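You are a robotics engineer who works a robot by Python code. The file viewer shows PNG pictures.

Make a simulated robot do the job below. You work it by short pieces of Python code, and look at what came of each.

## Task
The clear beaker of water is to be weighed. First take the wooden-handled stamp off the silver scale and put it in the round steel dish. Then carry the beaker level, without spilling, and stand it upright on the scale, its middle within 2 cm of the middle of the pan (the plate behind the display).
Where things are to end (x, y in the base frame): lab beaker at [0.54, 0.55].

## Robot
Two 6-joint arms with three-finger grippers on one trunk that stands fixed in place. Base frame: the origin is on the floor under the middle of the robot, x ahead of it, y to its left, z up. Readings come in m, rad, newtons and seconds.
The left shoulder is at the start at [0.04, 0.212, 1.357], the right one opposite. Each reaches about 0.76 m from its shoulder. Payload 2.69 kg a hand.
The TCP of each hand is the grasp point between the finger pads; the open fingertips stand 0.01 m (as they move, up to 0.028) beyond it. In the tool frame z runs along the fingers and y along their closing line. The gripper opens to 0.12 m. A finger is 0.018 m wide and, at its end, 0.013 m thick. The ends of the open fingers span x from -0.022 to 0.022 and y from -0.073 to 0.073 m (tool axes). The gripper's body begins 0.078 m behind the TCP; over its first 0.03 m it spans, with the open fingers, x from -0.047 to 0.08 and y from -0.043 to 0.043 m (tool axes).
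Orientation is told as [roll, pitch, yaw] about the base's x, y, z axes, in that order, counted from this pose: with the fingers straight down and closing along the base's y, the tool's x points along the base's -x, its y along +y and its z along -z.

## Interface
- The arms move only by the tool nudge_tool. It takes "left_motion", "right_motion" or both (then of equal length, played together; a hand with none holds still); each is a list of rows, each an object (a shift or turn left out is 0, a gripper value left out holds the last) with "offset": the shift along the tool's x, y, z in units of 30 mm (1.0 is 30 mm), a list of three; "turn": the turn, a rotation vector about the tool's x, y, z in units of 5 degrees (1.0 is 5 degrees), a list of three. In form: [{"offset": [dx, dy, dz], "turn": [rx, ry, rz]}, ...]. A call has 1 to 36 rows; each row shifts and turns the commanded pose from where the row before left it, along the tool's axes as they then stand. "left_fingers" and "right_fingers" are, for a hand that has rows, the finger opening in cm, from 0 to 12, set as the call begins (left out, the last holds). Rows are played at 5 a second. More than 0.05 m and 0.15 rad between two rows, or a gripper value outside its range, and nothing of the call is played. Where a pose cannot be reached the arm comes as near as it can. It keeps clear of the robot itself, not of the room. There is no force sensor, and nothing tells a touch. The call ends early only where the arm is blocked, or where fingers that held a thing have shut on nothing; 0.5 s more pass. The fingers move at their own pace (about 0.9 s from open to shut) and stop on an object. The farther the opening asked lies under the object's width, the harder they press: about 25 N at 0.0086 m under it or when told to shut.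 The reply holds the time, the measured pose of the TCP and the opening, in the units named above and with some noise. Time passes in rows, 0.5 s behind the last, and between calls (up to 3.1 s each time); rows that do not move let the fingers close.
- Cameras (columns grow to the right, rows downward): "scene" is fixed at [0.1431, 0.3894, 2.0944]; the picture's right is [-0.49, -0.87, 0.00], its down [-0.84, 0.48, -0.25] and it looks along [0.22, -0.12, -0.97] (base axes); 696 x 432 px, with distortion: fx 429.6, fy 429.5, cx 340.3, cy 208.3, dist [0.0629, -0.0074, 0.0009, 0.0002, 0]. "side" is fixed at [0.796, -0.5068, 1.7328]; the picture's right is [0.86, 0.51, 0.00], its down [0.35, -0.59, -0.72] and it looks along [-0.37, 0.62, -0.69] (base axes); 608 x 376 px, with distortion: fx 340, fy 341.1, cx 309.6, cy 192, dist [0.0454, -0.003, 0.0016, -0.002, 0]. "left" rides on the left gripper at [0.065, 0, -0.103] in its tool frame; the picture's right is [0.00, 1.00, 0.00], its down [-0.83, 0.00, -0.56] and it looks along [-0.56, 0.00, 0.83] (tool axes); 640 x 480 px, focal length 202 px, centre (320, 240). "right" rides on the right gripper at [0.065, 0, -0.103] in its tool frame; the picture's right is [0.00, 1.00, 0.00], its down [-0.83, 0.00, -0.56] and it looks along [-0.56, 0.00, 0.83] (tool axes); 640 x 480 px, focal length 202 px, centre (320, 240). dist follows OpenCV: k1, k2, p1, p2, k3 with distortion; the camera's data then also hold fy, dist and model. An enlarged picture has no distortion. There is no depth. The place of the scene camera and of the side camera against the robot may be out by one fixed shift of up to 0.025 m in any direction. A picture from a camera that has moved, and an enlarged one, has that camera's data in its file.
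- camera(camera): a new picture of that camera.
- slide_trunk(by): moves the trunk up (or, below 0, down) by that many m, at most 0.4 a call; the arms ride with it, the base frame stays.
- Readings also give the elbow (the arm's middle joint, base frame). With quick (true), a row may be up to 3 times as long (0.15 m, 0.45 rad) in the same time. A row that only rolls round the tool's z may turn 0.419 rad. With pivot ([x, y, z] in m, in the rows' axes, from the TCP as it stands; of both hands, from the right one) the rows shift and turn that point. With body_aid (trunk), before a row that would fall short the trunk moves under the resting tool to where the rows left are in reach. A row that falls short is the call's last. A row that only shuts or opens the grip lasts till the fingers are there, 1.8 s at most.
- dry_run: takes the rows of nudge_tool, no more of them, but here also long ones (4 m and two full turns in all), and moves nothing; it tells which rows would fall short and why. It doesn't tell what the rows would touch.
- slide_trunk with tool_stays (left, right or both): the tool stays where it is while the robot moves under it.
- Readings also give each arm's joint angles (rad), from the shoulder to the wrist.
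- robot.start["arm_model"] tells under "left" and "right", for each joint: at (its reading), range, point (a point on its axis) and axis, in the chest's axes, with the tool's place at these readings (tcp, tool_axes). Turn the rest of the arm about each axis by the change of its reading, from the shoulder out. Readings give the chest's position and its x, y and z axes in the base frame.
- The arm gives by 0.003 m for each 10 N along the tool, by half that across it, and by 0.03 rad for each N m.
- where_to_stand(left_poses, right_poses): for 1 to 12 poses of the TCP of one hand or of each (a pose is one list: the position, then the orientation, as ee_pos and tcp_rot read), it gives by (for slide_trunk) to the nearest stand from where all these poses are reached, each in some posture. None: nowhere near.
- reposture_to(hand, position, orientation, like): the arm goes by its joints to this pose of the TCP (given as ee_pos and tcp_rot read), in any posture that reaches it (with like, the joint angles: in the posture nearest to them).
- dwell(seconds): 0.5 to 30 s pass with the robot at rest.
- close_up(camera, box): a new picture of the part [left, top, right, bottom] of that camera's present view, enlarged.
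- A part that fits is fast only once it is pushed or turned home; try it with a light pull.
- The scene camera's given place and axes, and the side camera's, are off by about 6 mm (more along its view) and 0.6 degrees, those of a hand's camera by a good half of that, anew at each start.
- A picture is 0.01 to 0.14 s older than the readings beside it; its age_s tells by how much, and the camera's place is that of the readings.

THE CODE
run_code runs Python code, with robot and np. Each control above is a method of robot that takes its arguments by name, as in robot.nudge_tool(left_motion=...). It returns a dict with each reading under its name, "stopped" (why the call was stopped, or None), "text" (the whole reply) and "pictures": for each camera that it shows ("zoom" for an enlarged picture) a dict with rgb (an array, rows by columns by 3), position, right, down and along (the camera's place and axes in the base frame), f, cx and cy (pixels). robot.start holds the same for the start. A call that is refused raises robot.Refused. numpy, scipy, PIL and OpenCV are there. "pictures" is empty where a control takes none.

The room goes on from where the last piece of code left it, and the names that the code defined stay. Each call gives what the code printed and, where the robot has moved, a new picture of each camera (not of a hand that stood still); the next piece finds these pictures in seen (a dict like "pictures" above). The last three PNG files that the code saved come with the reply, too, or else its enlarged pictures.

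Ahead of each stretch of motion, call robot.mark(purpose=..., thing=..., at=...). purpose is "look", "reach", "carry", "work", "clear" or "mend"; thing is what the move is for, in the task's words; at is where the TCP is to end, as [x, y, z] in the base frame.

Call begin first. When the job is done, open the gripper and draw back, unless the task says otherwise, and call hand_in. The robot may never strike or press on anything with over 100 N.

Request:
begin()

```text
The code runs in /workdir/runs/start0.
time: 0.0
left_ee_pos: [0.3078, 0.4, 1.1746]
left_tcp_rot: [0.001, 0.0, -0.001]
left_finger_gap: 0.1199
left_joint angles: [-0.22, 2.044, 0.0, 2.033, 1.904, -1.166, 0.447]
left_elbow: [0.095, 0.4699, 1.4819]
right_ee_pos: [0.5214, -0.3878, 1.1366]
right_tcp_rot: [0.001, 0.0, 0.001]
right_finger_gap: 0.1201
right_joint angles: [1.187, 0.375, 0.0, 0.805, 0.152, -2.011, -0.284]
right_elbow: [0.3022, -0.3185, 1.2788]
trunk travel left (down, up): [-0.484, 0.014]
chest position: [0.0006, 0.0003, 1.3573]
chest axes: [[1.0, 0.0, -0.0002], [0.0, 1.0, -0.0001], [0.0002, 0.0001, 1.0]]
at 0 s; pictures: scene, right, left, side
```

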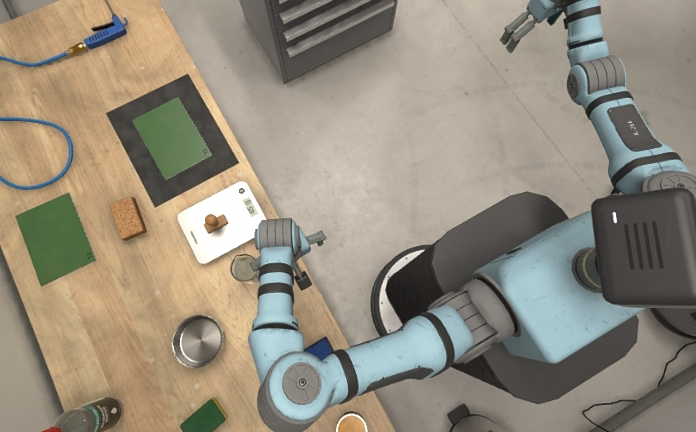

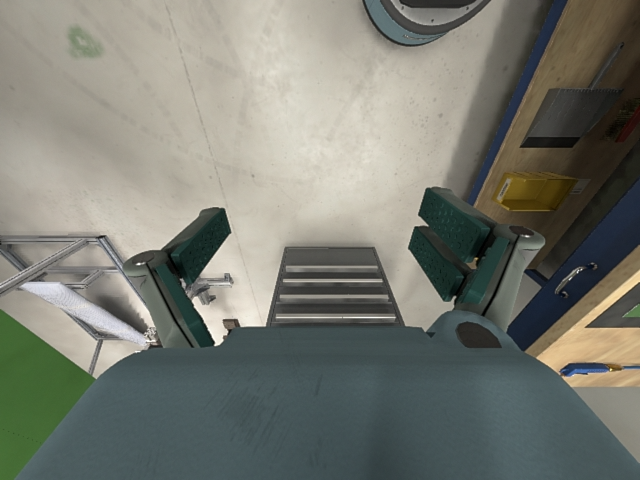

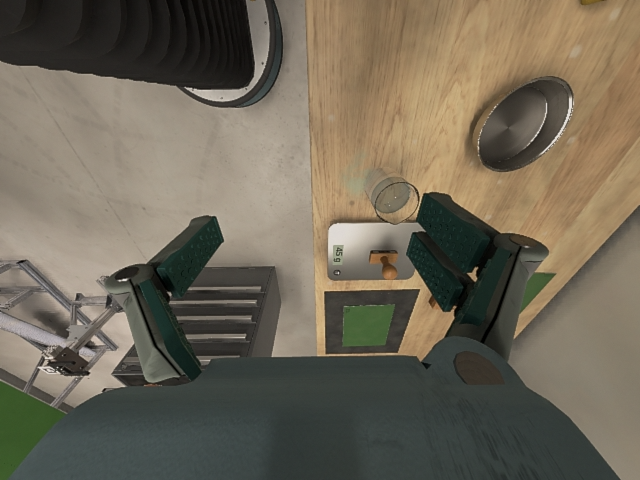

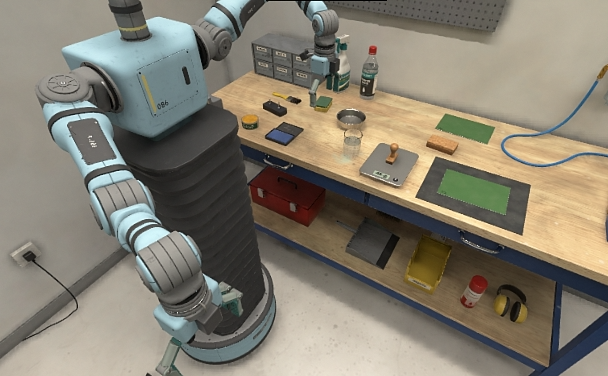

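```python
import json
s=robot.start
for k,v in s.items():
    if k!='pictures': print(k, v)
for c,p in s['pictures'].items():
    print(c,{k:(v if k!='rgb' else v.shape) for k,v in p.items()})
Z={}
Z['scene']=robot.close_up(camera='scene',box=[150,165,290,305])['pictures']['zoom']
Z['side']=robot.close_up(camera='side',box=[320,95,430,195])['pictures']['zoom']
Z['left']=robot.close_up(camera='left',box=[315,155,445,295])['pictures']['zoom']
for c,p in Z.items():
    print(c,{k:(v if k!='rgb' else v.shape) for k,v in p.items()})
```

```text
stopped None
text time: 0.0
left_ee_pos: [0.3078, 0.4, 1.1746]
left_tcp_rot: [0.001, 0.0, -0.001]
left_finger_gap: 0.1199
left_joint angles: [-0.22, 2.044, 0.0, 2.033, 1.904, -1.166, 0.447]
left_elbow: [0.095, 0.4699, 1.4819]
right_ee_pos: [0.5214, -0.3878, 1.1366]
right_tcp_rot: [0.001, 0.0, 0.001]
right_finger_gap: 0.1201
right_joint angles: [1.187, 0.375, 0.0, 0.805, 0.152, -2.011, -0.284]
right_elbow: [0.3022, -0.3185, 1.2788]
trunk travel left (down, up): [-0.484, 0.014]
chest position: [0.0006, 0.0003, 1.3573]
chest axes: [[1.0, 0.0, -0.0002], [0.0, 1.0, -0.0001], [0.0002, 0.0001, 1.0]]
time 0.0
left_ee_pos [0.3078, 0.4, 1.1746]
left_tcp_rot [0.001, 0.0, -0.001]
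left_finger_gap 0.1199
left_joint angles [-0.22, 2.044, 0.0, 2.033, 1.904, -1.166, 0.447]
left_elbow [0.095, 0.4699, 1.4819]
right_ee_pos [0.5214, -0.3878, 1.1366]
right_tcp_rot [0.001, 0.0, 0.001]
right_finger_gap 0.1201
right_joint angles [1.187, 0.375, 0.0, 0.805, 0.152, -2.011, -0.284]
right_elbow [0.3022, -0.3185, 1.2788]
trunk travel left (down, up) [-0.484, 0.014]
chest position [0.0006, 0.0003, 1.3573]
chest axes [[1.0, 0.0, -0.0002], [0.0, 1.0, -0.0001], [0.0002, 0.0001, 1.0]]
arm_model {'left': {'at': [-0.21956, 2.04291, 0.0, 2.03348, 1.90363, -1.16675, 0.44663], 'range': [[-1.15192, 2.96706], [-0.40143, 2.56563], [0.0, 0.0], [0.03491, 2.51327], [-2.86234, 2.86234], [-2.00713, 2.00713], [-3.00197, 3.00197]], 'point': [[0.0398, 0.1473, 0.0001], [0.0398, 0.2119, 0.0001], [0.0485, 0.2903, 0.0392], [0.0958, 0.473, 0.1242], [0.1737, 0.4647, 0.1025], [0.3084, 0.4001, 0.0387], [0.3084, 0.4001, -0.0163]], 'axis': [[0.0, -1.0, -0.0001], [0.976, 0.0, -0.2176], [0.0, 0.0, 0.0], [-0.1938, 0.4549, -0.8692], [-0.8292, 0.3975, 0.3929], [-0.4321, -0.9018, 0.0004], [-0.0001, 0.0005, 1.0]], 'slides': [False, False, False, False, False, False, False], 'tcp': [0.3085, 0.4, -0.1817], 'tool_axes': [[-1.0, 0.0002, -0.0001], [0.0002, 1.0, -0.0005], [0.0001, -0.0005, -1.0]]}, 'right': {'at': [1.18613, 0.37507, 0.0, 0.8039, 0.15254, -2.0101, -0.28466], 'range': [[-1.15192, 2.96706], [-0.40143, 2.56563], [0.0, 0.0], [0.03491, 2.51327], [-2.86234, 2.86234], [-2.00713, 2.00713], [-3.00197, 3.00197]], 'point': [[0.0398, -0.1475, 0.0001], [0.0398, -0.2122, 0.0001], [0.1156, -0.2444, -0.0306], [0.303, -0.3196, -0.0765], [0.3794, -0.3463, -0.0688], [0.5205, -0.3876, 0.0003], [0.5205, -0.3876, -0.0547]], 'axis': [[0.0, -1.0, -0.0001], [-0.3751, 0.0001, -0.927], [0.0, 0.0, 0.0], [-0.3396, -0.9305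, 0.1373], [0.8686, -0.2542, 0.4254], [-0.2809, -0.9597, -0.0001], [0.0001, 0.0001, -1.0]], 'slides': [False, False, False, False, False, False, False], 'tcp': [0.5205, -0.3876, -0.2201], 'tool_axes': [[-1.0, 0.0, -0.0001], [0.0, 1.0, 0.0001], [0.0001, 0.0001, -1.0]]}}
scene {'position': array([0.1431, 0.3894, 2.0944]), 'right': array([-0.4931, -0.8699,  0.    ]), 'down': array([-0.8426,  0.4776, -0.2489]), 'along': array([ 0.2165, -0.1228, -0.9685]), 'f': 429.6, 'cx': 340.3, 'cy': 208.3, 'fy': 429.5, 'dist': array([ 0.0629, -0.0074,  0.0009,  0.0002,  0.    ]), 'model': 'radial', 'age_s': 0.116, 'rgb': (432, 696, 3)}
right {'position': array([ 0.4559, -0.3874,  1.2398]), 'right': array([-3.8e-03,  1.0e+00,  2.0e-04]), 'down': array([0.8316, 0.0031, 0.5554]), 'along': array([ 0.5554,  0.0023, -0.8316]), 'f': 202.5, 'cx': 320.0, 'cy': 240.0, 'age_s': 0.025, 'rgb': (480, 640, 3)}
left {'position': array([0.2442, 0.3991, 1.2775]), 'right': array([ 0.004 ,  1.    , -0.0016]), 'down': array([ 0.8318, -0.0024,  0.5551]), 'along': array([ 0.5551, -0.0036, -0.8318]), 'f': 202.5, 'cx': 320.0, 'cy': 240.0, 'age_s': 0.032, 'rgb': (480, 640, 3)}
side {'position': array([ 0.796 , -0.5068,  1.7328]), 'right': array([0.858 , 0.5136, 0.    ]), 'down': array([ 0.3547, -0.5925, -0.7233]), 'along': array([-0.3715,  0.6206, -0.6906]), 'f': 340.0, 'cx': 309.6, 'cy': 192.0, 'fy': 341.1, 'dist': array([ 0.0454, -0.003 ,  0.0016, -0.002 ,  0.    ]), 'model': 'radial', 'age_s': 0.113, 'rgb': (376, 608, 3)}
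scene {'position': array([0.1431, 0.3894, 2.0944]), 'right': array([-0.4931, -0.8699,  0.    ]), 'down': array([-0.8426,  0.4776, -0.2489]), 'along': array([ 0.2165, -0.1228, -0.9685]), 'f': 1336.2, 'cx': 718.2, 'cy': 134.5, 'age_s': 0.116, 'rgb': (434, 696, 3)}
side {'position': array([ 0.796 , -0.5068,  1.7328]), 'right': array([0.858 , 0.5136, 0.    ]), 'down': array([ 0.3547, -0.5925, -0.7233]), 'along': array([-0.3715,  0.6206, -0.6906]), 'f': 1291.4, 'cx': 56.2, 'cy': 366.2, 'age_s': 0.113, 'rgb': (378, 608, 3)}
left {'position': array([0.2442, 0.3991, 1.2775]), 'right': array([ 0.004 ,  1.    , -0.0016]), 'down': array([ 0.8318, -0.0024,  0.5551]), 'along': array([ 0.5551, -0.0036, -0.8318]), 'f': 694.5, 'cx': 114.3, 'cy': 291.4, 'age_s': 0.032, 'rgb': (480, 640, 3)}
at 0 s; pictures: 002_zoom.png, 003_zoom.png, 004_zoom.png
```

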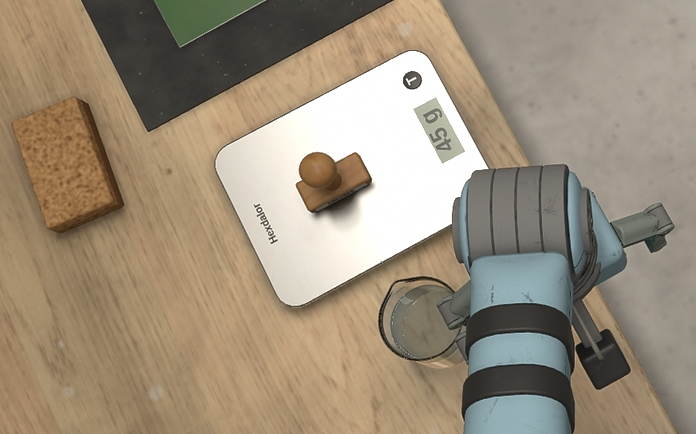

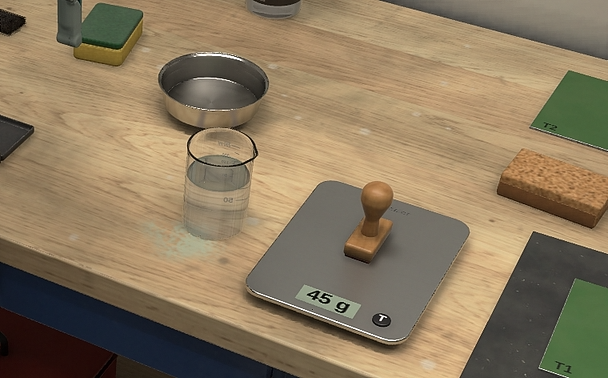

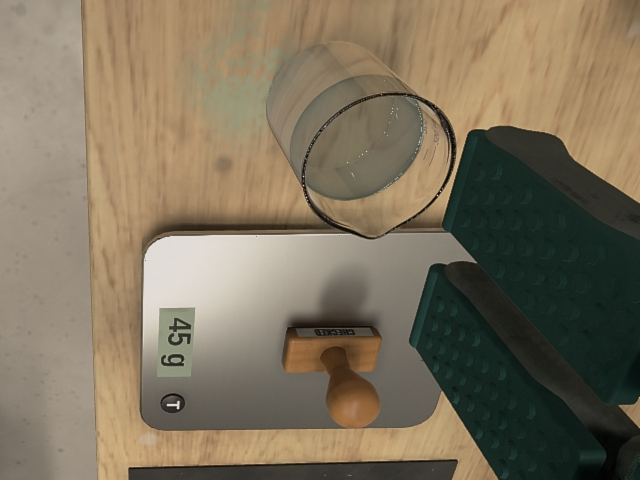

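```python
import cv2
from PIL import Image
from scipy.spatial.transform import Rotation as Rot
def ray(p,u,v):
    if 'dist' in p and p.get('dist') is not None:
        K=np.array([[p['f'],0,p['cx']],[0,p.get('fy',p['f']),p['cy']],[0,0,1]])
        x,y=cv2.undistortPoints(np.array([[[u,v]]],float),K,np.array(p['dist'],float))[0,0]
    else:
        x=(u-p['cx'])/p['f']; y=(v-p['cy'])/p['f']
    d=np.array(p['along'])+x*np.array(p['right'])+y*np.array(p['down'])
    return np.array(p['position'],float), d/np.linalg.norm(d)
def proj(p,P):
    d=np.array(P,float)-p['position']
    z=d@p['along']; x=d@p['right']/z; y=d@p['down']/z
    if 'dist' in p and p.get('dist') is not None:
        k1,k2,p1,p2,k3=p['dist']; r2=x*x+y*y; m=1+k1*r2+k2*r2*r2
        x,y=x*m+2*p1*x*y+p2*(r2+2*x*x), y*m+p1*(r2+2*y*y)+2*p2*x*y
    return np.stack([p['cx']+p['f']*x,p['cy']+p.get('fy',p['f'])*y],-1)
def onz(p,u,v,z):
    o,d=ray(p,u,v); return o+d*(z-o[2])/d[2]
def tri(obs):
    A=np.zeros((3,3));b=np.zeros(3);rs=[ray(*o) for o in obs]
    for o,d in rs:
        M=np.eye(3)-np.outer(d,d);A+=M;b+=M@o
    P=np.linalg.solve(A,b)
    return P,[round(float(np.linalg.norm(np.cross(P-o,d))),4) for o,d in rs]
np.set_printoptions(precision=4,suppress=True)
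for name,pts in {'knob':[(317,170),(377,195),(353,402)],'T':[(412,80),(382,320),(172,403)],'disp':[(439,130),(328,301),(177,342)],'rim':[(421,319),(221,147),(379,164)]}.items():
    o=[(Z[c],)+q for c,q in zip(['scene','side','left'],pts)]
    print(name,tri(o),'| sc+side',tri(o[:2]),'| side+left',tri(o[1:]))
Z['side_b']=robot.close_up(camera='side',box=[328,100,378,170])['pictures']['zoom']
Z['side_s']=robot.close_up(camera='side',box=[355,135,425,192])['pictures']['zoom']
Z['left_d']=robot.close_up(camera='left',box=[460,65,590,185])['pictures']['zoom']
```

```text
knob (array([0.5353, 0.5536, 0.9673]), [0.0106, 0.0037, 0.0117]) | sc+side (array([0.5346, 0.5618, 0.9671]), [0.0044, 0.0044]) | side+left (array([0.5323, 0.543 , 0.9721]), [0.005, 0.005])
T (array([0.5898, 0.4493, 0.9084]), [0.0111, 0.0018, 0.0109]) | sc+side (array([0.5904, 0.458 , 0.9048]), [0.0046, 0.0046]) | side+left (array([0.5874, 0.4406, 0.9121]), [0.0039, 0.0039])
disp (array([0.5347, 0.4496, 0.9079]), [0.0107, 0.0019, 0.0102]) | sc+side (array([0.5351, 0.4575, 0.9048]), [0.0047, 0.0047]) | side+left (array([0.5324, 0.4414, 0.9116]), [0.0034, 0.0034])
rim (array([0.3735, 0.5309, 0.9813]), [0.0103, 0.0035, 0.0111]) | sc+side (array([0.3723, 0.5387, 0.9808]), [0.0044, 0.0044]) | side+left (array([0.3724, 0.5192, 0.9885]), [0.0039, 0.0039])
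at 0 s; pictures: 005_zoom.png, 006_zoom.png, 007_zoom.png
```

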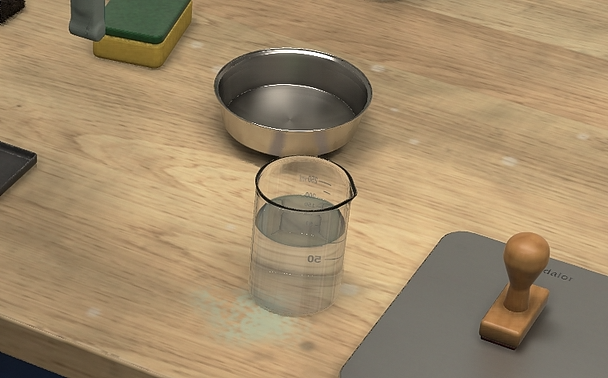

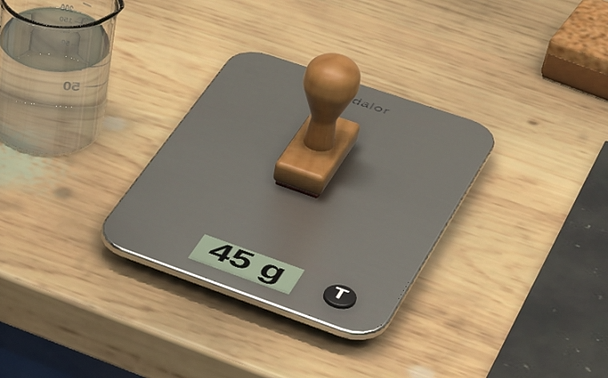

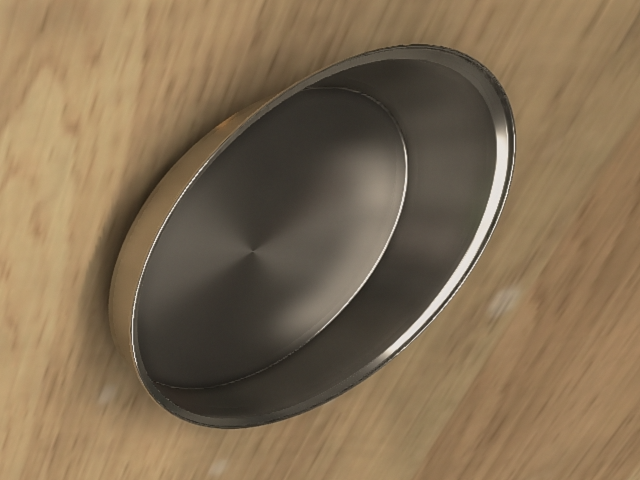

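```python
Z['scene_d']=robot.close_up(camera='scene',box=[150,305,250,375])['pictures']['zoom']
Z['scene_s']=robot.close_up(camera='scene',box=[170,175,275,270])['pictures']['zoom']
Z['left_s']=robot.close_up(camera='left',box=[320,212,430,292])['pictures']['zoom']
```

```text
at 0 s; pictures: 008_zoom.png, 009_zoom.png, 010_zoom.png
```

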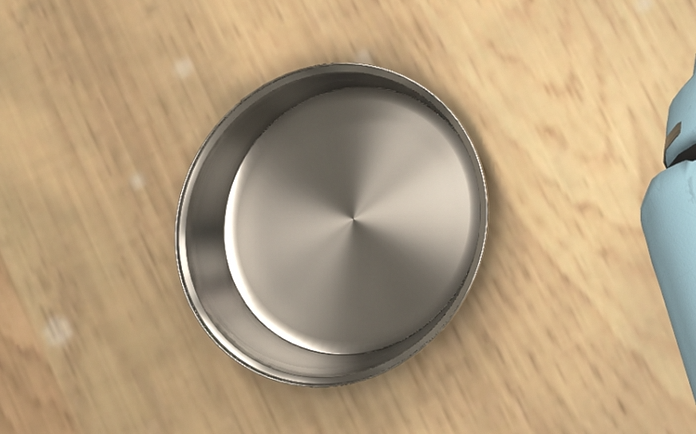

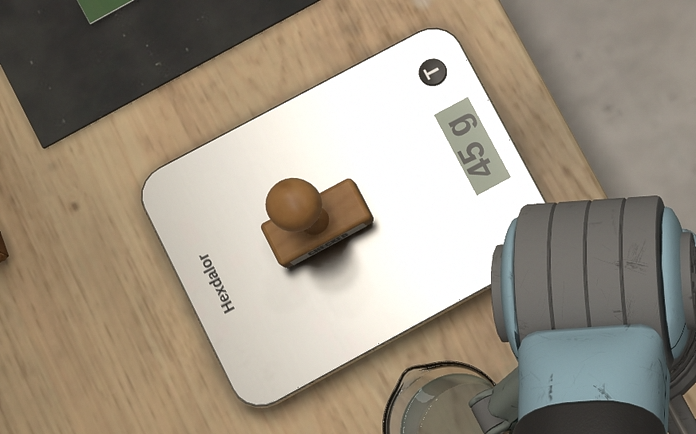

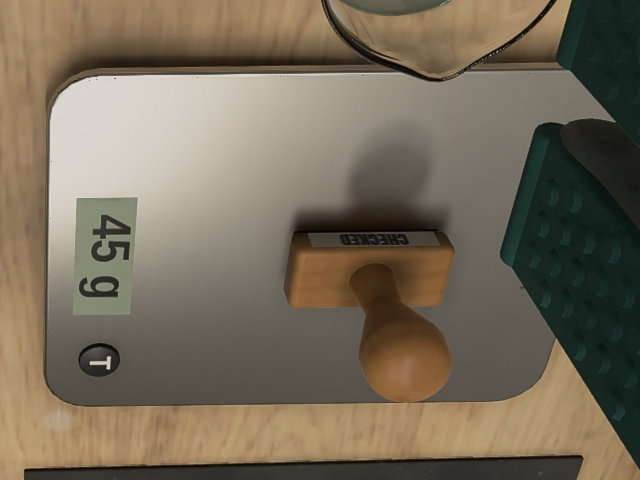

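```python
Z['scene_m']=robot.close_up(camera='scene',box=[100,68,245,213])['pictures']['zoom']
Z['side_m']=robot.close_up(camera='side',box=[405,148,540,240])['pictures']['zoom']
Z['left_m']=robot.close_up(camera='left',box=[315,280,430,362])['pictures']['zoom']
```

```text
at 0 s; pictures: 011_zoom.png, 012_zoom.png, 013_zoom.png
```

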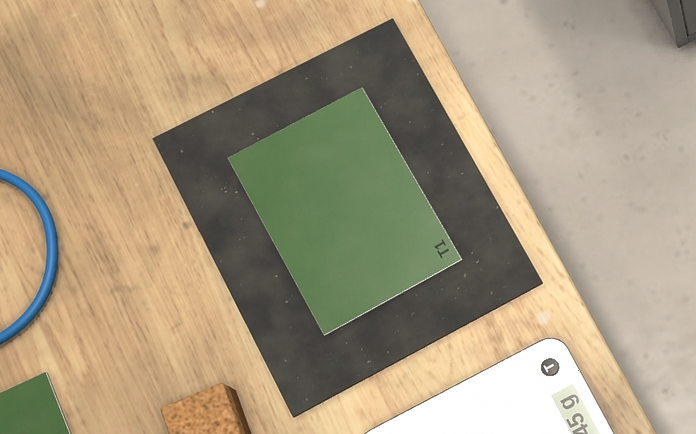

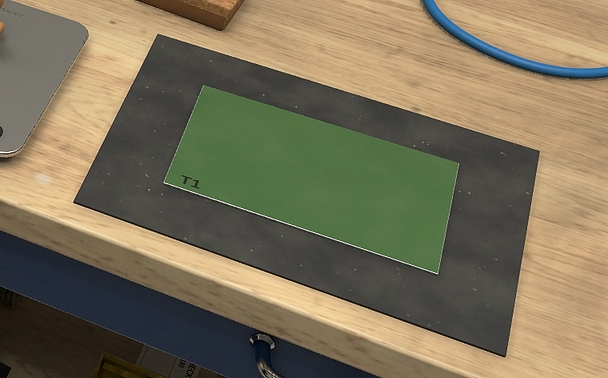

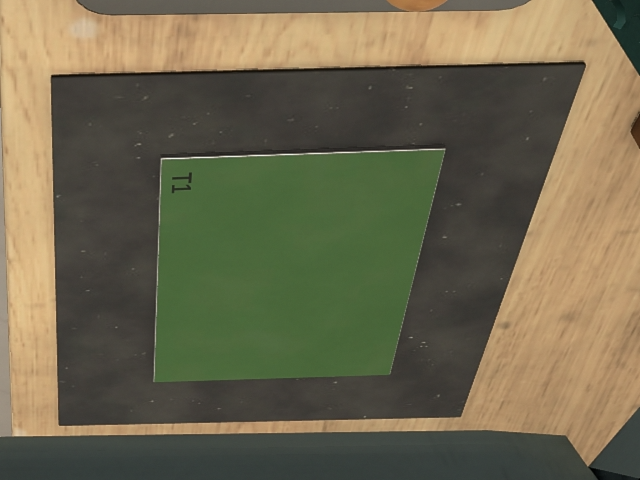

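```python
from scipy.optimize import least_squares
F={
'knob':[('scene_s',293,204),('side_s',332,80),('left_s',405,357)],
'T':[('scene_s',432,72),('side_s',340,295),('left_s',99,361)],
'd1':[('scene_s',467,97),('side_s',289,294),('left_s',73,315)],
'd2':[('scene_s',434,114),('side_s',305,269),('left_s',131,315)],
'd3':[('scene_s',477,195),('side_s',206,233),('left_s',137.5,197)],
'd4':[('scene_s',511,177),('side_s',188,257),('left_s',77,198)],
'dish':[('scene_d',353,218),('side_b',292,117),('left_d',253,251)],
'm1':[('scene_m',542,283),('side_m',74,202),('left_m',51,75)],
'm2':[('scene_m',293,416),('side_m',158,34),('left_m',585,63)],
'm3':[('scene_m',153,138),('side_m',539,151),('left_m',462,416)],
'm4':[('scene_m',393,19),('side_m',505,355),('left_m',59,425)],
'g1':[('scene_m',461,260),('side_m',164,182),('left_m',161,158)],
'g2':[('scene_m',324,334),('side_m',204,86),('left_m',445,149)],
'g3':[('scene_m',228,158),('side_m',458,163),('left_m',391,374)],
'g4':[('scene_m',362,88),('side_m',438,273),('left_m',154,381)],
}
def camof(k): return k.split('_')[0]
def corr(p,k,x):
    c=camof(k); q=dict(p)
    Rm=np.stack([p['right'],p['down'],p['along']],1)
    if c=='left':
        dp=Rm@x[15:18]; dr=Rm@x[18:21]
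    else:
        i=3 if c=='scene' else 9
        dp=x[0:3]+Rm@x[i:i+3]; dr=x[i+3:i+6]
    R=Rot.from_rotvec(dr).as_matrix()
    q['position']=p['position']+dp
    for a in ['right','down','along']: q[a]=R@p[a]
    return q
def bundle(F,planes):
    names=list(F)
    P0=np.array([tri([(Z[k],u,v) for k,u,v in F[n]])[0] for n in names])
    sig=np.array([.015]*3+[.004,.004,.008]+[.007]*3+[.004,.004,.008]+[.007]*3+[.002,.002,.003]+[.004]*3)
    keys={k for n in F for k,_,_ in F[n]}
    def res(x):
        r=list(x[:21]/sig); P=x[21:].reshape(-1,3)
        C={k:corr(Z[k],k,x) for k in keys}
        for n,Pn in zip(names,P):
            for k,u,v in F[n]:
                r+=list((proj(C[k],Pn)-[u,v])/1.5)
        for pl in planes:
            z=np.array([P[names.index(n),2] for n in pl]); r+=list((z-z.mean())/0.0004)
        return np.array(r)
    sol=least_squares(res,np.r_[np.zeros(21),P0.ravel()],x_scale=0.01)
    cov=np.linalg.inv(sol.jac.T@sol.jac); sd=np.sqrt(np.diag(cov))
    print('cost',sol.cost,'\ncam',sol.x[:21].reshape(-1,3))
    P=dict(zip(names,sol.x[21:].reshape(-1,3)))
    for n,s_ in zip(names,sd[21:].reshape(-1,3)): print(n,P[n],s_)
    return sol.x[:21],P
planes=[['m1','m2','m3','m4'],['g1','g2','g3','g4'],['d1','d2','d3','d4']]
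X,P=bundle(F,planes)
C=lambda k: corr(Z[k],k,X)
print('rim',tri([(C('scene'),421,319),(C('side_b'),305,183),(C('left'),379,164)]))
```

```text
cost 7.38876797268113 
cam [[ 0.0055 -0.0089 -0.0037]
 [ 0.0025  0.0005 -0.0001]
 [-0.0076  0.0043  0.0008]
 [ 0.0024  0.0001  0.0006]
 [-0.0024  0.0001  0.0029]
 [ 0.0002 -0.     -0.0002]
 [ 0.0011  0.0021  0.0061]]
knob [0.5371 0.5443 0.9615] [0.0036 0.0029 0.0041]
T [0.592  0.4403 0.9029] [0.0039 0.0026 0.0044]
d1 [0.5672 0.4285 0.9016] [0.0037 0.0026 0.0043]
d2 [0.5672 0.4524 0.9017] [0.0037 0.0026 0.0043]
d3 [0.5075 0.452  0.9017] [0.0034 0.0026 0.0043]
d4 [0.5074 0.4284 0.9017] [0.0033 0.0025 0.0043]
dish [0.2778 0.7125 0.8964] [0.0027 0.0045 0.0053]
m1 [0.6799 0.4091 0.8841] [0.0045 0.0028 0.0046]
m2 [0.6745 0.677  0.8841] [0.0047 0.004  0.0047]
m3 [1.0125 0.6843 0.8841] [0.0074 0.0046 0.0047]
m4 [1.0182 0.4159 0.8843] [0.0072 0.0034 0.0047]
g1 [0.7394 0.4678 0.888 ] [0.005  0.003  0.0046]
g2 [0.7344 0.6171 0.8879] [0.0051 0.0037 0.0046]
g3 [0.9528 0.6258 0.8879] [0.0068 0.0041 0.0046]
g4 [0.959 0.476 0.888] [0.0067 0.0034 0.0046]
rim (array([0.3749, 0.5222, 0.9764]), [0.0004, 0.0004, 0.0003])
at 0 s; pictures: none, as the robot has not moved
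```

```python
def fitcircle(obs,x0):
    def res(x):
        r=[]
        for k,pts in obs.items():
            c=C(k)
            for u,v in pts:
                q=onz(c,u,v,x[2]); r.append(np.hypot(q[0]-x[0],q[1]-x[1])-x[3])
        return np.array(r)
    s=least_squares(res,x0); return s.x,np.abs(s.fun).max()
print('dish rim',fitcircle({'scene_d':[(345,63),(488,205),(310,387),(175,245)],'side_b':[(214,88),(373,92),(294,47)],'left_d':[(420,44),(516,140),(230,429),(131,335),(400,353)]},[.28,.71,.92,.07]))
print('dish floor',fitcircle({'scene_d':[(224,230),(335,354),(365,86),(478,210)],'side_b':[(290,83),(230,103)],'left_d':[(408,170),(330,88),(200,388),(320,333)]},[.28,.71,.89,.06]))
print('beaker rim',fitcircle({'scene':[(380,320),(420,361),(392,348)],'side_b':[(256,180),(303,210),(303,156)],'left':[(303,185),(395,94),(455,145),(340,110),(325,222)]},[.375,.52,.976,.035]))
print('spout',tri([(C('scene'),394,282),(C('side_b'),356,195),(C('left'),374,238)]))
print('water',fitcircle({'side_b':[(255,218),(300,247),(348,222),(303,195)],'left':[(291,150),(370,75),(423,125),(340,200)]},[.375,.52,.94,.033]))
for z in (0.88,0.884):
    print('beaker bottom',z,[onz(C('side_b'),292,317,z),onz(C('left'),335,41,z),onz(C('left'),266,105,z)])
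print('scale edge')
for u,v in [(200,139),(380,48),(160,239),(220,365),(330,371),(450,302),(480,78),(530,173)]:
    print(onz(C('scene_s'),u,v,0.9015))
print('stamp top corners')
for a,b,c in [((352,178),(321,182),(287,307)),((260,225),(360,124),(444,305)),((374,216),(274,167),(290,250))]:
    print(tri([(C('scene_s'),)+a,(C('side_s'),)+b,(C('left_s'),)+c]))
c=C('scene_s');print('knob dia',55/c['f']*((P['knob']-c['position'])@c['along']))
c=C('side_s');print('knob dia',58/c['f']*((P['knob']-c['position'])@c['along']),'neck',25/c['f']*((P['knob']-c['position'])@c['along']))

AM=robot.start['arm_model']['left']
def fk(q,chest):
    R=np.eye(3);t=np.zeros(3);pts=[]
    for i in range(7):
        p=np.array(AM['point'][i]);a=np.array(AM['axis'][i])
        pts.append(R@p+t+chest)
        if not a.any(): continue
        Ri=Rot.from_rotvec(a/np.linalg.norm(a)*(q[i]-AM['at'][i])).as_matrix()
        t=R@(p-Ri@p)+t;R=R@Ri
    return R@np.array(AM['tcp'])+t+chest,R@np.array(AM['tool_axes']).T,pts
RNG=np.array(AM['range']);idx=[0,1,3,4,5,6]
def ik(p,Rt,q0,chest):
    def full(x):
        q=np.zeros(7);q[idx]=x;return q
    def res(x):
        pp,RR,_=fk(full(x),chest)
        return np.r_[pp-p,0.2*Rot.from_matrix(RR@Rt.T).as_rotvec()]
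    s=least_squares(res,np.clip(np.array(q0)[idx],RNG[idx,0]+1e-4,RNG[idx,1]-1e-4),bounds=(RNG[idx,0],RNG[idx,1]))
    return full(s.x),np.linalg.norm(s.fun)
R0=np.diag([-1.,1,-1])
def ori(yaw,tilt,roll=0):
    return Rot.from_euler('z',yaw,degrees=True).as_matrix()@Rot.from_euler('y',-tilt,degrees=True).as_matrix()@R0@Rot.from_euler('z',roll,degrees=True).as_matrix()
q0=np.array(robot.start['left_joint angles'])
for dz in (0,-0.1,-0.2):
  ch=np.array([0,0,1.3573+dz])
  for tilt in (30,40,50):
    print('trunk',dz,'tilt',tilt)
    for n,p,yaw in [('stamp',[.537,.544,.96],30),('dish',[.278,.712,.95],62),('beaker',[.375,.522,.945],30)]:
        q,e=ik(np.array(p),ori(yaw,tilt),q0,ch); print('   ',n,q,round(e,4),'elbow',fk(q,ch)[2][3])
```

```text
dish rim (array([0.2776, 0.7129, 0.9249, 0.0645]), np.float64(0.0005976297194202201))
dish floor (array([0.2779, 0.7131, 0.8964, 0.0541]), np.float64(0.0006239948337701043))
beaker rim (array([0.3751, 0.521 , 0.9777, 0.0344]), np.float64(0.0010050282848552))
spout (array([0.4133, 0.5274, 0.977 ]), [0.0002, 0.0005, 0.0004])
water (array([0.3759, 0.5214, 0.9447, 0.033 ]), np.float64(0.000744451383874932))
beaker bottom 0.88 [array([0.3881, 0.493 , 0.88  ]), array([0.343 , 0.5224, 0.88  ]), array([0.3789, 0.4882, 0.88  ])]
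beaker bottom 0.884 [array([0.3901, 0.4882, 0.884 ]), array([0.342 , 0.5212, 0.884 ]), array([0.3776, 0.4873, 0.884 ])]
scale edge
[0.624  0.5857 0.9015]
[0.6227 0.4623 0.9015]
[0.578  0.6336 0.9015]
[0.4891 0.6342 0.9015]
[0.4531 0.578  0.9015]
[0.4555 0.4961 0.9015]
[0.5742 0.4162 0.9015]
[0.5039 0.4168 0.9015]
stamp top corners
(array([0.5509, 0.5125, 0.9157]), [0.0006, 0.0006, 0.0009])
(array([0.5509, 0.5746, 0.9163]), [0.0005, 0.0004, 0.0008])
(array([0.5227, 0.5108, 0.9157]), [0.0007, 0.0001, 0.0006])
knob dia 0.03226300499656959
knob dia 0.03295281691436902 neck 0.01420380039412458
trunk 0 tilt 30
    stamp [-1.1519  2.3391  0.      1.3969  0.954  -0.1142  1.8389] 0.0988 elbow [0.2371 0.4227 1.415 ]
    dish [-0.1365  1.1315  0.      1.0029  0.8997 -0.7967  0.7388] 0.0 elbow [0.0502 0.4772 1.2301]
    beaker [-0.1332  0.9358  0.      1.5882  0.6268 -1.0097  0.644 ] 0.0 elbow [0.0442 0.4479 1.1814]
trunk 0 tilt 40
    stamp [ 0.5921  0.58    0.      0.8179  0.3508 -0.8141  0.1907] 0.0 elbow [0.1997 0.3726 1.1694]
    dish [-0.3054  1.1318  0.      1.1586  0.5833 -0.6611  1.1337] 0.0 elbow [0.0287 0.4773 1.2302]
    beaker [-0.2606  0.9239  0.      1.6585  0.3948 -0.8254  0.8431] 0.0 elbow [0.021  0.4458 1.1795]
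trunk 0 tilt 50
    stamp [ 0.4507  0.5738  0.      0.9409  0.2562 -0.6304  0.3363] 0.0 elbow [0.172  0.371  1.1479]
    dish [-0.3639  1.0705  0.      1.2258  0.1544 -0.6285  1.4962] 0.0 elbow [0.0156 0.4691 1.2161]
    beaker [-0.3384  0.8639  0.      1.6711  0.0719 -0.6753  1.0626] 0.0 elbow [0.0027 0.4348 1.1686]
trunk -0.1 tilt 30
    stamp [-1.1519  2.424   0.      1.1957  2.3413 -0.1984  0.5206] 0.0263 elbow [0.2528 0.4047 1.322 ]
    dish [-0.524   1.5708  0.      1.1718  1.3356 -0.7566  0.9191] 0.0157 elbow [0.0637 0.5051 1.2436]
    beaker [-0.3151  1.41    0.      1.8317  0.8884 -0.9706  0.982 ] 0.0 elbow [0.0515 0.5013 1.2042]
trunk -0.1 tilt 40
    stamp [-1.1519  2.402   0.      1.3062  0.7182 -0.1439  2.1201] 0.0203 elbow [0.2489 0.4095 1.3203]
    dish [-0.629   1.5708  0.      1.3187  0.8844 -0.6906  1.4102] 0.0267 elbow [0.0621 0.5051 1.2411]
    beaker [-0.5902  1.5709  0.      1.9256  0.4934 -0.7771  1.4996] 0.0045 elbow [0.0628 0.5051 1.242 ]
trunk -0.1 tilt 50
    stamp [-1.1519  2.3727  0.      1.4187  0.0908 -0.3589  2.7111] 0.0238 elbow [0.2435 0.4158 1.3179]
    dish [-0.7861  1.5709  0.      1.4649  0.3298 -0.7535  2.0028] 0.026 elbow [0.0593 0.5051 1.2378]
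    beaker [-0.735   1.571   0.      1.9813  0.0447 -0.8128  1.882 ] 0.0029 elbow [0.0603 0.5051 1.2389]
trunk -0.2 tilt 30
    stamp [-1.0012  2.4503  0.      1.0584  2.571  -0.4981  0.2613] 0.0 elbow [0.2449 0.3988 1.256 ]
    dish [-0.0331  1.5708  0.      1.0973  1.2784 -1.239   0.6816] 0.0333 elbow [0.0674 0.5051 1.1565]
    beaker [-0.069   1.5708  0.      1.8731  1.1459 -1.2253  0.9228] 0.017 elbow [0.0674 0.5051 1.1555]
trunk -0.2 tilt 40
    stamp [-0.9157  2.3899  0.      1.3055  1.7833 -0.2609  0.9845] 0.0 elbow [0.2264 0.4121 1.266 ]
    dish [-0.1126  1.5708  0.      1.2325  1.0853 -1.1698  0.9254] 0.0526 elbow [0.0673 0.5051 1.1543]
    beaker [-0.1587  1.5708  0.      2.0015  0.8756 -1.1868  1.1649] 0.0318 elbow [0.0671 0.5051 1.153 ]
trunk -0.2 tilt 50
    stamp [-0.8972  2.3393  0.      1.4712  0.603  -0.3264  2.1077] 0.0 elbow [0.2163 0.4227 1.2629]
    dish [-0.274   1.5708  0.      1.4364  0.7402 -1.1452  1.3571] 0.0653 elbow [0.0664 0.5051 1.1499]
    beaker [-0.3192  1.5709  0.      2.1314  0.4932 -1.1849  1.4819] 0.0397 elbow [0.0661 0.5051 1.1488]
at 0 s; pictures: none, as the robot has not moved
```

```python
ch=np.array([0,0,1.3573])
def rpy(R): return Rot.from_matrix(R@R0.T).as_euler('xyz')
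def Rof(r): return Rot.from_euler('xyz',r).as_matrix()@R0
Rs=ori(42,40)
knob=P['knob'].copy()
for off in ([0,0,0.0],[0,0,0.02]):
    pre=knob-0.10*Rs[:,2]+off
    qp,e=ik(pre,Rs,[0.5,0.6,0,0.9,0.3,-0.8,0.2],ch); print('pre',pre,qp,e)
    for s_ in np.linspace(0,1,11):
        p,R,pts=fk(q0+(qp-q0)*s_,ch)
        print(round(s_,1),p,'z',R[:,2],'elbow',pts[3])
for yaw in (30,42,50):
    print(yaw,ik(knob,ori(yaw,40),qp,ch))
for yaw in (42,52,62):
    for z in (0.955,1.03,1.07):
        print('dish',yaw,z,ik(np.array([.278,.713,z]),ori(yaw,40),qp,ch))
print(robot.where_to_stand(left_poses=[list(knob)+list(rpy(Rs)),[.278,.713,.956]+list(rpy(ori(62,40))),[.278,.713,1.04]+list(rpy(ori(62,40))),[.375,.521,.93]+list(rpy(ori(35,40))),[.539,.547,.95]+list(rpy(ori(35,40)))])['text'])
```

```text
pre [0.4893 0.5013 1.0381] [ 0.3739  0.6318  0.      1.5349  0.1818 -1.3701  0.6769] 3.211208933751491e-10
0.0 [0.3087 0.4001 1.1757] z [ 0.0004  0.     -1.    ] elbow [0.0959 0.4729 1.4818]
0.1 [0.3338 0.4286 1.1694] z [ 0.1273  0.0274 -0.9915] elbow [0.0824 0.4891 1.4473]
0.2 [0.3568 0.4558 1.1618] z [ 0.2401  0.0628 -0.9687] elbow [0.0729 0.4997 1.4099]
0.3 [0.3774 0.4809 1.1523] z [ 0.3347  0.1056 -0.9364] elbow [0.068  0.5047 1.3707]
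0.4 [0.3958 0.5026 1.1403] z [ 0.4085  0.1539 -0.8997] elbow [0.0679 0.5038 1.331 ]
0.5 [0.4125 0.5196 1.1257] z [ 0.461   0.2056 -0.8632] elbow [0.0726 0.4971 1.2921]
0.6 [0.4279 0.5309 1.1088] z [ 0.4932  0.2577 -0.8308] elbow [0.0818 0.4848 1.255 ]
0.7 [0.4429 0.5353 1.0903] z [ 0.5075  0.3079 -0.8048] elbow [0.0951 0.467  1.2211]
0.8 [0.4578 0.532  1.0714] z [ 0.5071  0.3539 -0.7858] elbow [0.1118 0.4441 1.1912]
0.9 [0.4733 0.5207 1.0535] z [ 0.4959  0.3948 -0.7735] elbow [0.1311 0.4166 1.1664]
1.0 [0.4893 0.5013 1.0381] z [ 0.4777  0.4301 -0.766 ] elbow [0.152  0.385  1.1473]
pre [0.4893 0.5013 1.0581] [ 0.3979  0.6542  0.      1.5756  0.2045 -1.4318  0.6739] 1.0591357779857681e-08
0.0 [0.3087 0.4001 1.1757] z [ 0.0004  0.     -1.    ] elbow [0.0959 0.4729 1.4818]
0.1 [0.3323 0.4279 1.1702] z [ 0.122   0.0292 -0.9921] elbow [0.0822 0.4888 1.448 ]
0.2 [0.3543 0.4543 1.1634] z [ 0.2311  0.0655 -0.9707] elbow [0.0728 0.4995 1.4113]
0.3 [0.3744 0.4785 1.1549] z [ 0.3237  0.1082 -0.94  ] elbow [0.068  0.5046 1.3729]
0.4 [0.3928 0.4994 1.1444] z [ 0.3971  0.156  -0.9044] elbow [0.0681 0.5041 1.3339]
0.5 [0.4097 0.5158 1.1318] z [ 0.4505  0.2067 -0.8685] elbow [0.0731 0.4979 1.2956]
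0.6 [0.4258 0.5268 1.1173] z [ 0.4846  0.258  -0.8358] elbow [0.0827 0.4862 1.2593]
0.7 [0.4414 0.5314 1.1015] z [ 0.5014  0.3075 -0.8088] elbow [0.0965 0.4692 1.2259]
0.8 [0.457  0.5289 1.0855] z [ 0.5035  0.3533 -0.7884] elbow [0.1138 0.4473 1.1967]
0.9 [0.4729 0.5188 1.0706] z [ 0.4945  0.3943 -0.7746] elbow [0.1338 0.4208 1.1724]
1.0 [0.4893 0.5013 1.0581] z [ 0.4777  0.4301 -0.766 ] elbow [0.1555 0.3903 1.1537]
30 (array([ 0.5914,  0.5821,  0.    ,  0.8243,  0.3517, -0.82  ,  0.192 ]), np.float64(1.0189191393937221e-10))
42 (array([ 0.6342,  0.5197,  0.    ,  0.8072,  0.0959, -0.8791,  0.5043]), np.float64(3.450225633974179e-13))
50 (array([ 0.6903,  0.4764,  0.    ,  0.741 , -0.0583, -0.9123,  0.6861]), np.float64(3.4583862147417314e-12))
dish 42 0.955 (array([-0.464 ,  1.2181,  0.    ,  1.0661,  1.1728, -0.3246,  0.4428]), np.float64(2.5522224359385846e-10))
dish 42 1.03 (array([-0.8468,  1.5708,  0.    ,  1.0996,  1.8192, -0.1817,  0.283 ]), np.float64(0.02782496365011304))
dish 42 1.07 (array([-0.6204,  1.5708,  0.    ,  0.9723,  1.9574, -0.4871,  0.0249]), np.float64(0.0476801148417318))
dish 52 0.955 (array([-0.4214,  1.1997,  0.    ,  1.1411,  0.7726, -0.4717,  0.937 ]), np.float64(3.3051833876345738e-12))
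dish 52 1.03 (array([-0.7719,  1.5708,  0.    ,  1.234 ,  0.9558, -0.3913,  1.2559]), np.float64(0.025044448586690488))
dish 52 1.07 (array([-0.5526,  1.5708,  0.    ,  1.1736,  1.2311, -0.6144,  0.8746]), np.float64(0.044777818325508575))
dish 62 0.955 (array([-0.3241,  1.1531,  0.    ,  1.1726,  0.5974, -0.6622,  1.1491]), np.float64(9.360340565545692e-10))
dish 62 1.03 (array([-0.7199,  1.5708,  0.    ,  1.3241,  0.8052, -0.5969,  1.5291]), np.float64(0.016331174253804107))
dish 62 1.07 (array([-0.5309,  1.5708,  0.    ,  1.2992,  0.9607, -0.7829,  1.2856]), np.float64(0.0347745572099069))
by: None
at 0 s; pictures: scene, side
```

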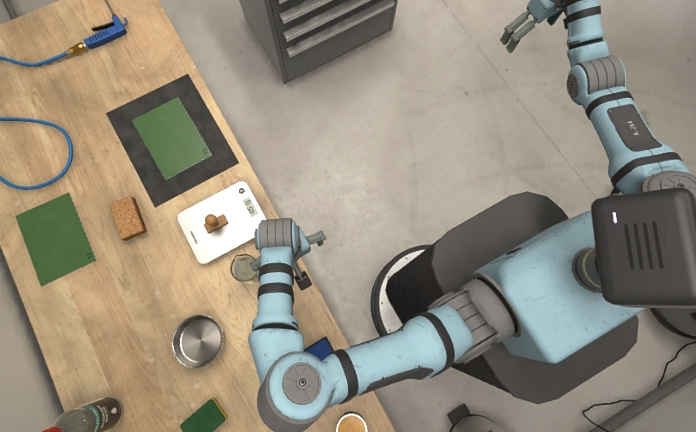

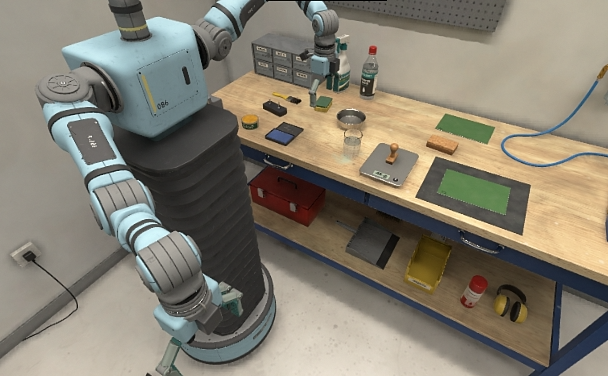

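```python
from math import comb
def bez(ctrl,s):
    ctrl=np.array(ctrl,float);n=len(ctrl)-1
    return sum(comb(n,i)*(1-s)**(n-i)*s**i*ctrl[i] for i in range(n+1))
def ease(t): return 0.5-0.5*np.cos(np.pi*t)
def path(ctrl,n,e=ease):
    # ctrl rows: x,y,z,yaw,tilt ; even spacing along the curve with eased ends
    S=np.linspace(0,1,400);W=np.array([bez(ctrl,s) for s in S])
    d=np.r_[0,np.cumsum(np.linalg.norm(np.diff(W*[1,1,1,.002,.002],axis=0),axis=1))];d/=d[-1]
    out=[]
    for t in np.arange(1,n+1)/n:
        w=bez(ctrl,np.interp(e(t),d,S));out.append((w[:3],ori(w[3],w[4])))
    return out
BK=np.array([.375,.521])
def handpts(gap):
    pts=[]
    tip=0.028-0.018*(gap/0.12)**2
    for x in (-.022,0,.022):
        for y in (gap/2,gap/2+.015,-gap/2,-gap/2-.015):
            for z in np.linspace(-.05,tip,5): pts.append((x,y,z))
    for x in np.linspace(-.047,.085,6):
        for y in np.linspace(-.043,.043,5):
            for z in (-.078,-.1,-.13): pts.append((x,y,z))
    return np.array(pts)
def cyl_d(W,c,r,top):
    a=np.hypot(W[:,0]-c[0],W[:,1]-c[1])-r;b=W[:,2]-top
    return np.where((a>0)&(b>0),np.hypot(a,b),np.maximum(a,b)).min()
def check(pp,q,gap,step=1):
    for i,(p,R) in enumerate(pp):
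        q,e=ik(p,R,q,ch);W=p+handpts(gap)@R.T
        if i%step==0 or i==len(pp)-1 or e>1e-4: print(i,p,q[idx].round(2),'err',round(e,4),'beaker',round(cyl_d(W,BK,.036,.978),3),'low',W[:,2].min().round(3))
    return q
q,_=ik(knob,ori(42,40),qp,ch)
print('carry stamp')
q=check(path([[*knob,42,40],[knob[0],knob[1],1.06,42,40],[.48,.60,1.06,55,40],[.33,.70,1.06,88,40],[.278,.713,1.06,88,40],[.278,.713,.957,88,40]],20),q,.032,2)
print('to beaker')
Rb=ori(50,40);gb=np.array([.375,.521,.93]);preb=gb-0.11*Rb[:,2];print(preb)
q=check(path([[.278,.713,.957,88,40],[.276,.66,1.03,88,40],[.29,.56,1.04,80,40],[.31,.47,1.05,55,40],[*preb,50,40]],16),q,.07,1)
q=check(path([[*preb,50,40],[*gb,50,40]],6),q,.11,1)
q=check(path([[*gb,50,40],[.375,.521,1.0,50,40],[.539,.547,1.01,50,40],[.539,.547,.95,50,40]],8),q,.068,1)
```

```text
carry stamp
0 [0.537  0.5443 0.9642] [ 0.63  0.52  0.82  0.1  -0.89  0.5 ] err 0.0 beaker 0.015 low 0.93
2 [0.5354 0.5458 0.9848] [ 0.61  0.55  0.93  0.12 -0.98  0.51] err 0.0 beaker 0.019 low 0.95
4 [0.5218 0.5576 1.0186] [ 0.58  0.61  1.09  0.14 -1.13  0.57] err 0.0 beaker 0.046 low 0.984
6 [0.486  0.5858 1.0425] [ 0.51  0.71  1.22  0.17 -1.27  0.71] err 0.0 beaker 0.07 low 1.008
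8 [0.4376 0.6207 1.0523] [ 0.41  0.83  1.3   0.22 -1.35  0.9 ] err 0.0 beaker 0.079 low 1.018
10 [0.3842 0.656  1.0529] [ 0.28  0.96  1.34  0.31 -1.38  1.1 ] err 0.0 beaker 0.08 low 1.018
12 [0.3322 0.687  1.0436] [ 0.12  1.09  1.32  0.41 -1.34  1.29] err 0.0 beaker 0.072 low 1.009
14 [0.2923 0.7074 1.0166] [-0.01  1.12  1.26  0.45 -1.25  1.4 ] err 0.0 beaker 0.064 low 0.982
16 [0.2794 0.7126 0.9803] [-0.    1.05  1.16  0.38 -1.16  1.39] err 0.0 beaker 0.053 low 0.946
18 [0.278  0.713  0.9596] [ 0.04  0.99  1.08  0.33 -1.1   1.37] err 0.0 beaker 0.045 low 0.925
19 [0.278 0.713 0.957] [ 0.04  0.98  1.07  0.32 -1.1   1.37] err 0.0 beaker 0.044 low 0.922
to beaker
[0.3296 0.4668 1.0143]
0 [0.2779 0.7113 0.9593] [ 0.03  0.99  1.09  0.32 -1.11  1.38] err 0.0 beaker 0.044 low 0.928
1 [0.2778 0.706  0.9659] [-0.01  1.01  1.15  0.34 -1.14  1.41] err 0.0 beaker 0.045 low 0.935
2 [0.2779 0.6965 0.976 ] [-0.06  1.05  1.24  0.37 -1.19  1.46] err 0.0 beaker 0.043 low 0.945
3 [0.2784 0.6824 0.9881] [-0.13  1.1   1.36  0.41 -1.25  1.53] err 0.0 beaker 0.041 low 0.957
4 [0.2797 0.6637 1.0007] [-0.21  1.15  1.49  0.45 -1.3   1.62] err 0.0 beaker 0.04 low 0.97
5 [0.2819 0.641  1.0121] [-0.28  1.22  1.63  0.48 -1.34  1.71] err 0.0 beaker 0.047 low 0.981
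6 [0.2851 0.6154 1.0217] [-0.35  1.27  1.76  0.5  -1.38  1.79] err 0.0 beaker 0.055 low 0.991
7 [0.2893 0.5884 1.029 ] [-0.39  1.3   1.88  0.5  -1.41  1.83] err 0.0 beaker 0.036 low 0.998
8 [0.2942 0.5613 1.0339] [-0.4   1.3   1.99  0.46 -1.46  1.83] err 0.0 beaker 0.026 low 1.003
9 [0.2997 0.5356 1.0365] [-0.38  1.25  2.07  0.42 -1.5   1.78] err 0.0 beaker 0.028 low 1.006
10 [0.3057 0.5125 1.0367] [-0.36  1.18  2.14  0.36 -1.54  1.69] err 0.0 beaker 0.028 low 1.006
11 [0.312  0.493  1.0344] [-0.33  1.11  2.18  0.31 -1.55  1.59] err 0.0 beaker 0.035 low 1.004
12 [0.3183 0.4785 1.0296] [-0.32  1.04  2.2   0.26 -1.54  1.49] err 0.0 beaker 0.04 low 0.999
13 [0.3242 0.4701 1.0228] [-0.31  0.98  2.19  0.23 -1.52  1.41] err 0.0 beaker 0.039 low 0.992
14 [0.3282 0.4672 1.0167] [-0.3   0.94  2.17  0.21 -1.49  1.36] err 0.0 beaker 0.037 low 0.986
15 [0.3296 0.4668 1.0143] [-0.3   0.93  2.17  0.2  -1.48  1.34] err 0.0 beaker 0.036 low 0.983
0 [0.3326 0.4705 1.0086] [-0.29  0.92  2.13  0.19 -1.46  1.32] err 0.0 beaker 0.048 low 0.985
1 [0.3409 0.4804 0.9932] [-0.26  0.87  2.04  0.17 -1.4   1.27] err 0.0 beaker 0.032 low 0.969
2 [0.3523 0.4939 0.9721] [-0.21  0.81  1.91  0.15 -1.31  1.2 ] err 0.0 beaker 0.02 low 0.948
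3 [0.3636 0.5075 0.9511] [-0.16  0.76  1.77  0.13 -1.21  1.13] err 0.0 beaker 0.019 low 0.927
4 [0.372  0.5174 0.9356] [-0.11  0.72  1.66  0.11 -1.14  1.08] err 0.0 beaker 0.019 low 0.912
5 [0.375 0.521 0.93 ] [-0.1   0.71  1.62  0.11 -1.12  1.06] err 0.0 beaker 0.019 low 0.906
0 [0.3758 0.5211 0.9381] [-0.1   0.73  1.65  0.12 -1.14  1.07] err 0.0 beaker -0.002 low 0.907
1 [0.3858 0.5227 0.9585] [-0.06  0.76  1.68  0.16 -1.2   1.05] err 0.0 beaker -0.009 low 0.927
2 [0.4137 0.5271 0.978 ] [ 0.07  0.73  1.62  0.17 -1.25  0.97] err 0.0 beaker -0.017 low 0.947
3 [0.4525 0.5333 0.9883] [ 0.25  0.66  1.46  0.14 -1.25  0.85] err 0.0 beaker 0.007 low 0.957
4 [0.4926 0.5396 0.9877] [ 0.44  0.58  1.22  0.07 -1.17  0.75] err 0.0 beaker 0.017 low 0.957
5 [0.5244 0.5447 0.976 ] [ 0.6   0.51  0.94 -0.01 -1.03  0.69] err 0.0 beaker 0.021 low 0.945
6 [0.5379 0.5468 0.958 ] [ 0.71  0.47  0.69 -0.06 -0.88  0.68] err 0.0 beaker 0.029 low 0.927
7 [0.539 0.547 0.95 ] [ 0.74  0.47  0.61 -0.08 -0.82  0.69] err 0.0 beaker 0.03 low 0.919
at 0 s; pictures: none, as the robot has not moved
```

```python
Rs=ori(50,40)
pre=knob-0.10*Rs[:,2]+[0,0,0.005]
qp,e=ik(pre,Rs,[0.4,0.6,0,1.5,0.1,-1.3,0.8],ch);print(pre,qp,e)
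print([round(cyl_d((lambda p,R,_:p+handpts(.12)@R.T)(*fk(q0+(qp-q0)*s_,ch)),BK,.036,.978),3) for s_ in np.linspace(0,1,11)])
robot.mark(purpose='reach',thing='wooden-handled stamp',at=[float(v) for v in knob])
r=robot.reposture_to(hand='left',position=pre.tolist(),orientation=rpy(Rs).tolist(),like=qp.tolist())
print(r['text'],rpy(Rs))
```

```text
[0.4957 0.495  1.0431] [ 0.4554  0.5402  0.      1.4924  0.0251 -1.4585  0.7572] 7.782522739232187e-11
[np.float64(0.19), np.float64(0.184), np.float64(0.173), np.float64(0.162), np.float64(0.145), np.float64(0.13), np.float64(0.117), np.float64(0.098), np.float64(0.079), np.float64(0.061), np.float64(0.049)]
time: 2.6
left_ee_pos: [0.4965, 0.4953, 1.0427]
left_tcp_rot: [0.001, -0.697, 0.87]
left_finger_gap: 0.1199
left_joint angles: [0.456, 0.543, 0.0, 1.494, 0.03, -1.461, 0.754]
left_elbow: [0.1744, 0.366, 1.1454]
right_ee_pos: [0.5216, -0.3876, 1.1365]
right_tcp_rot: [0.001, 0.0, 0.001]
right_finger_gap: 0.1201
right_joint angles: [1.187, 0.374, 0.0, 0.801, 0.152, -2.009, -0.284]
right_elbow: [0.3022, -0.3185, 1.2788]
trunk travel left (down, up): [-0.484, 0.014]
chest position: [0.0004, 0.0003, 1.3571]
chest axes: [[1.0, -0.0001, -0.0001], [0.0001, 1.0, -0.0001], [0.0001, 0.0001, 1.0]] [-0.     -0.6981  0.8727]
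at 3 s; pictures: scene, left, side
```

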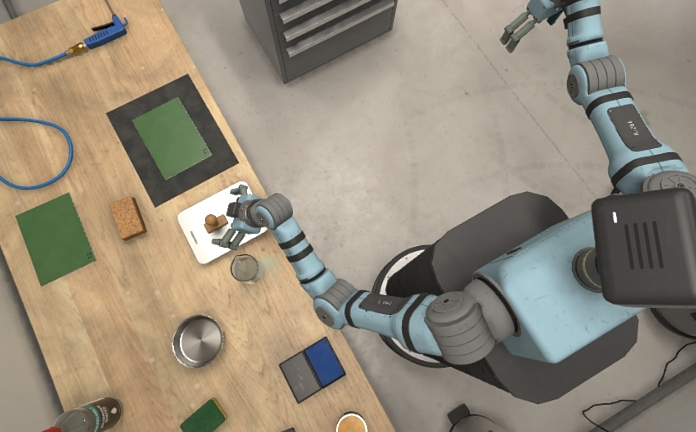

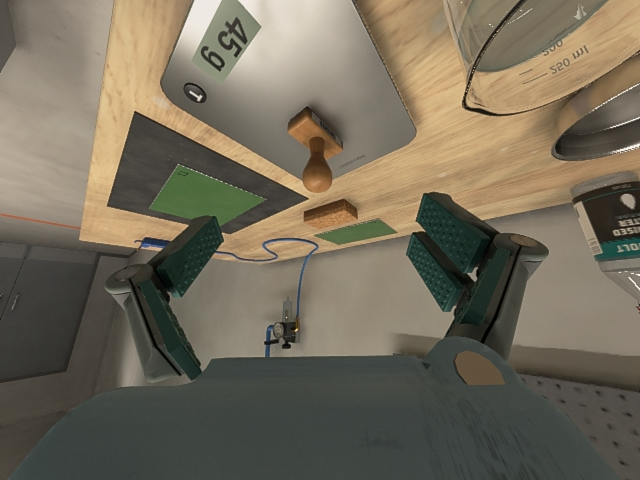

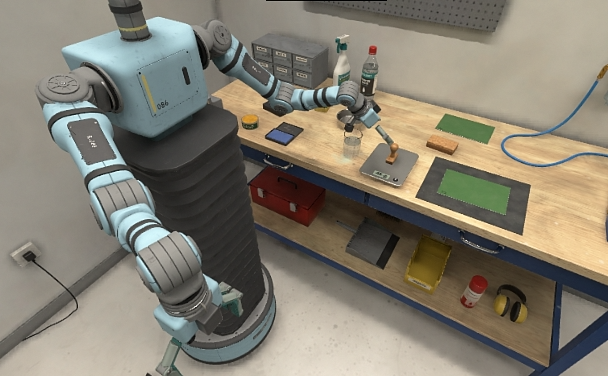

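```python
Z['left_2']=seen['left']
Z['left_2a']=robot.close_up(camera='left',box=[260,95,380,205])['pictures']['zoom']
Z['left_2b']=robot.close_up(camera='left',box=[120,0,280,120])['pictures']['zoom']
Z['left_2c']=robot.close_up(camera='left',box=[100,100,320,250])['pictures']['zoom']
for k,ns in [('left_2a',['knob','m2']),('left_2b',['T','d1','d2','d3','m1']),('left_2c',['m1','m2','m3','m4','g1','g2','g4'])]:
    for n in ns: print(k,n,proj(C(k),P[n]))
```

```text
left_2a knob [314.5181 364.3266]
left_2a m2 [274.9199 453.4774]
left_2b T [303.1628 377.9728]
left_2b d1 [286.3978 247.4605]
left_2b d2 [408.9945 341.994 ]
left_2b d3 [569.7111 107.6698]
left_2b m1 [ 62.1426 447.3572]
left_2c m1 [103.4096  56.2919]
left_2c m2 [609.9466 309.6183]
left_2c m3 [382.1518 412.7669]
left_2c m4 [ 23.9225 331.209 ]
left_2c g1 [231.3887 209.5   ]
left_2c g2 [486.1266 311.193 ]
left_2c g4 [145.9504 339.0091]
at 3 s; pictures: 018_zoom.png, 019_zoom.png, 020_zoom.png
```

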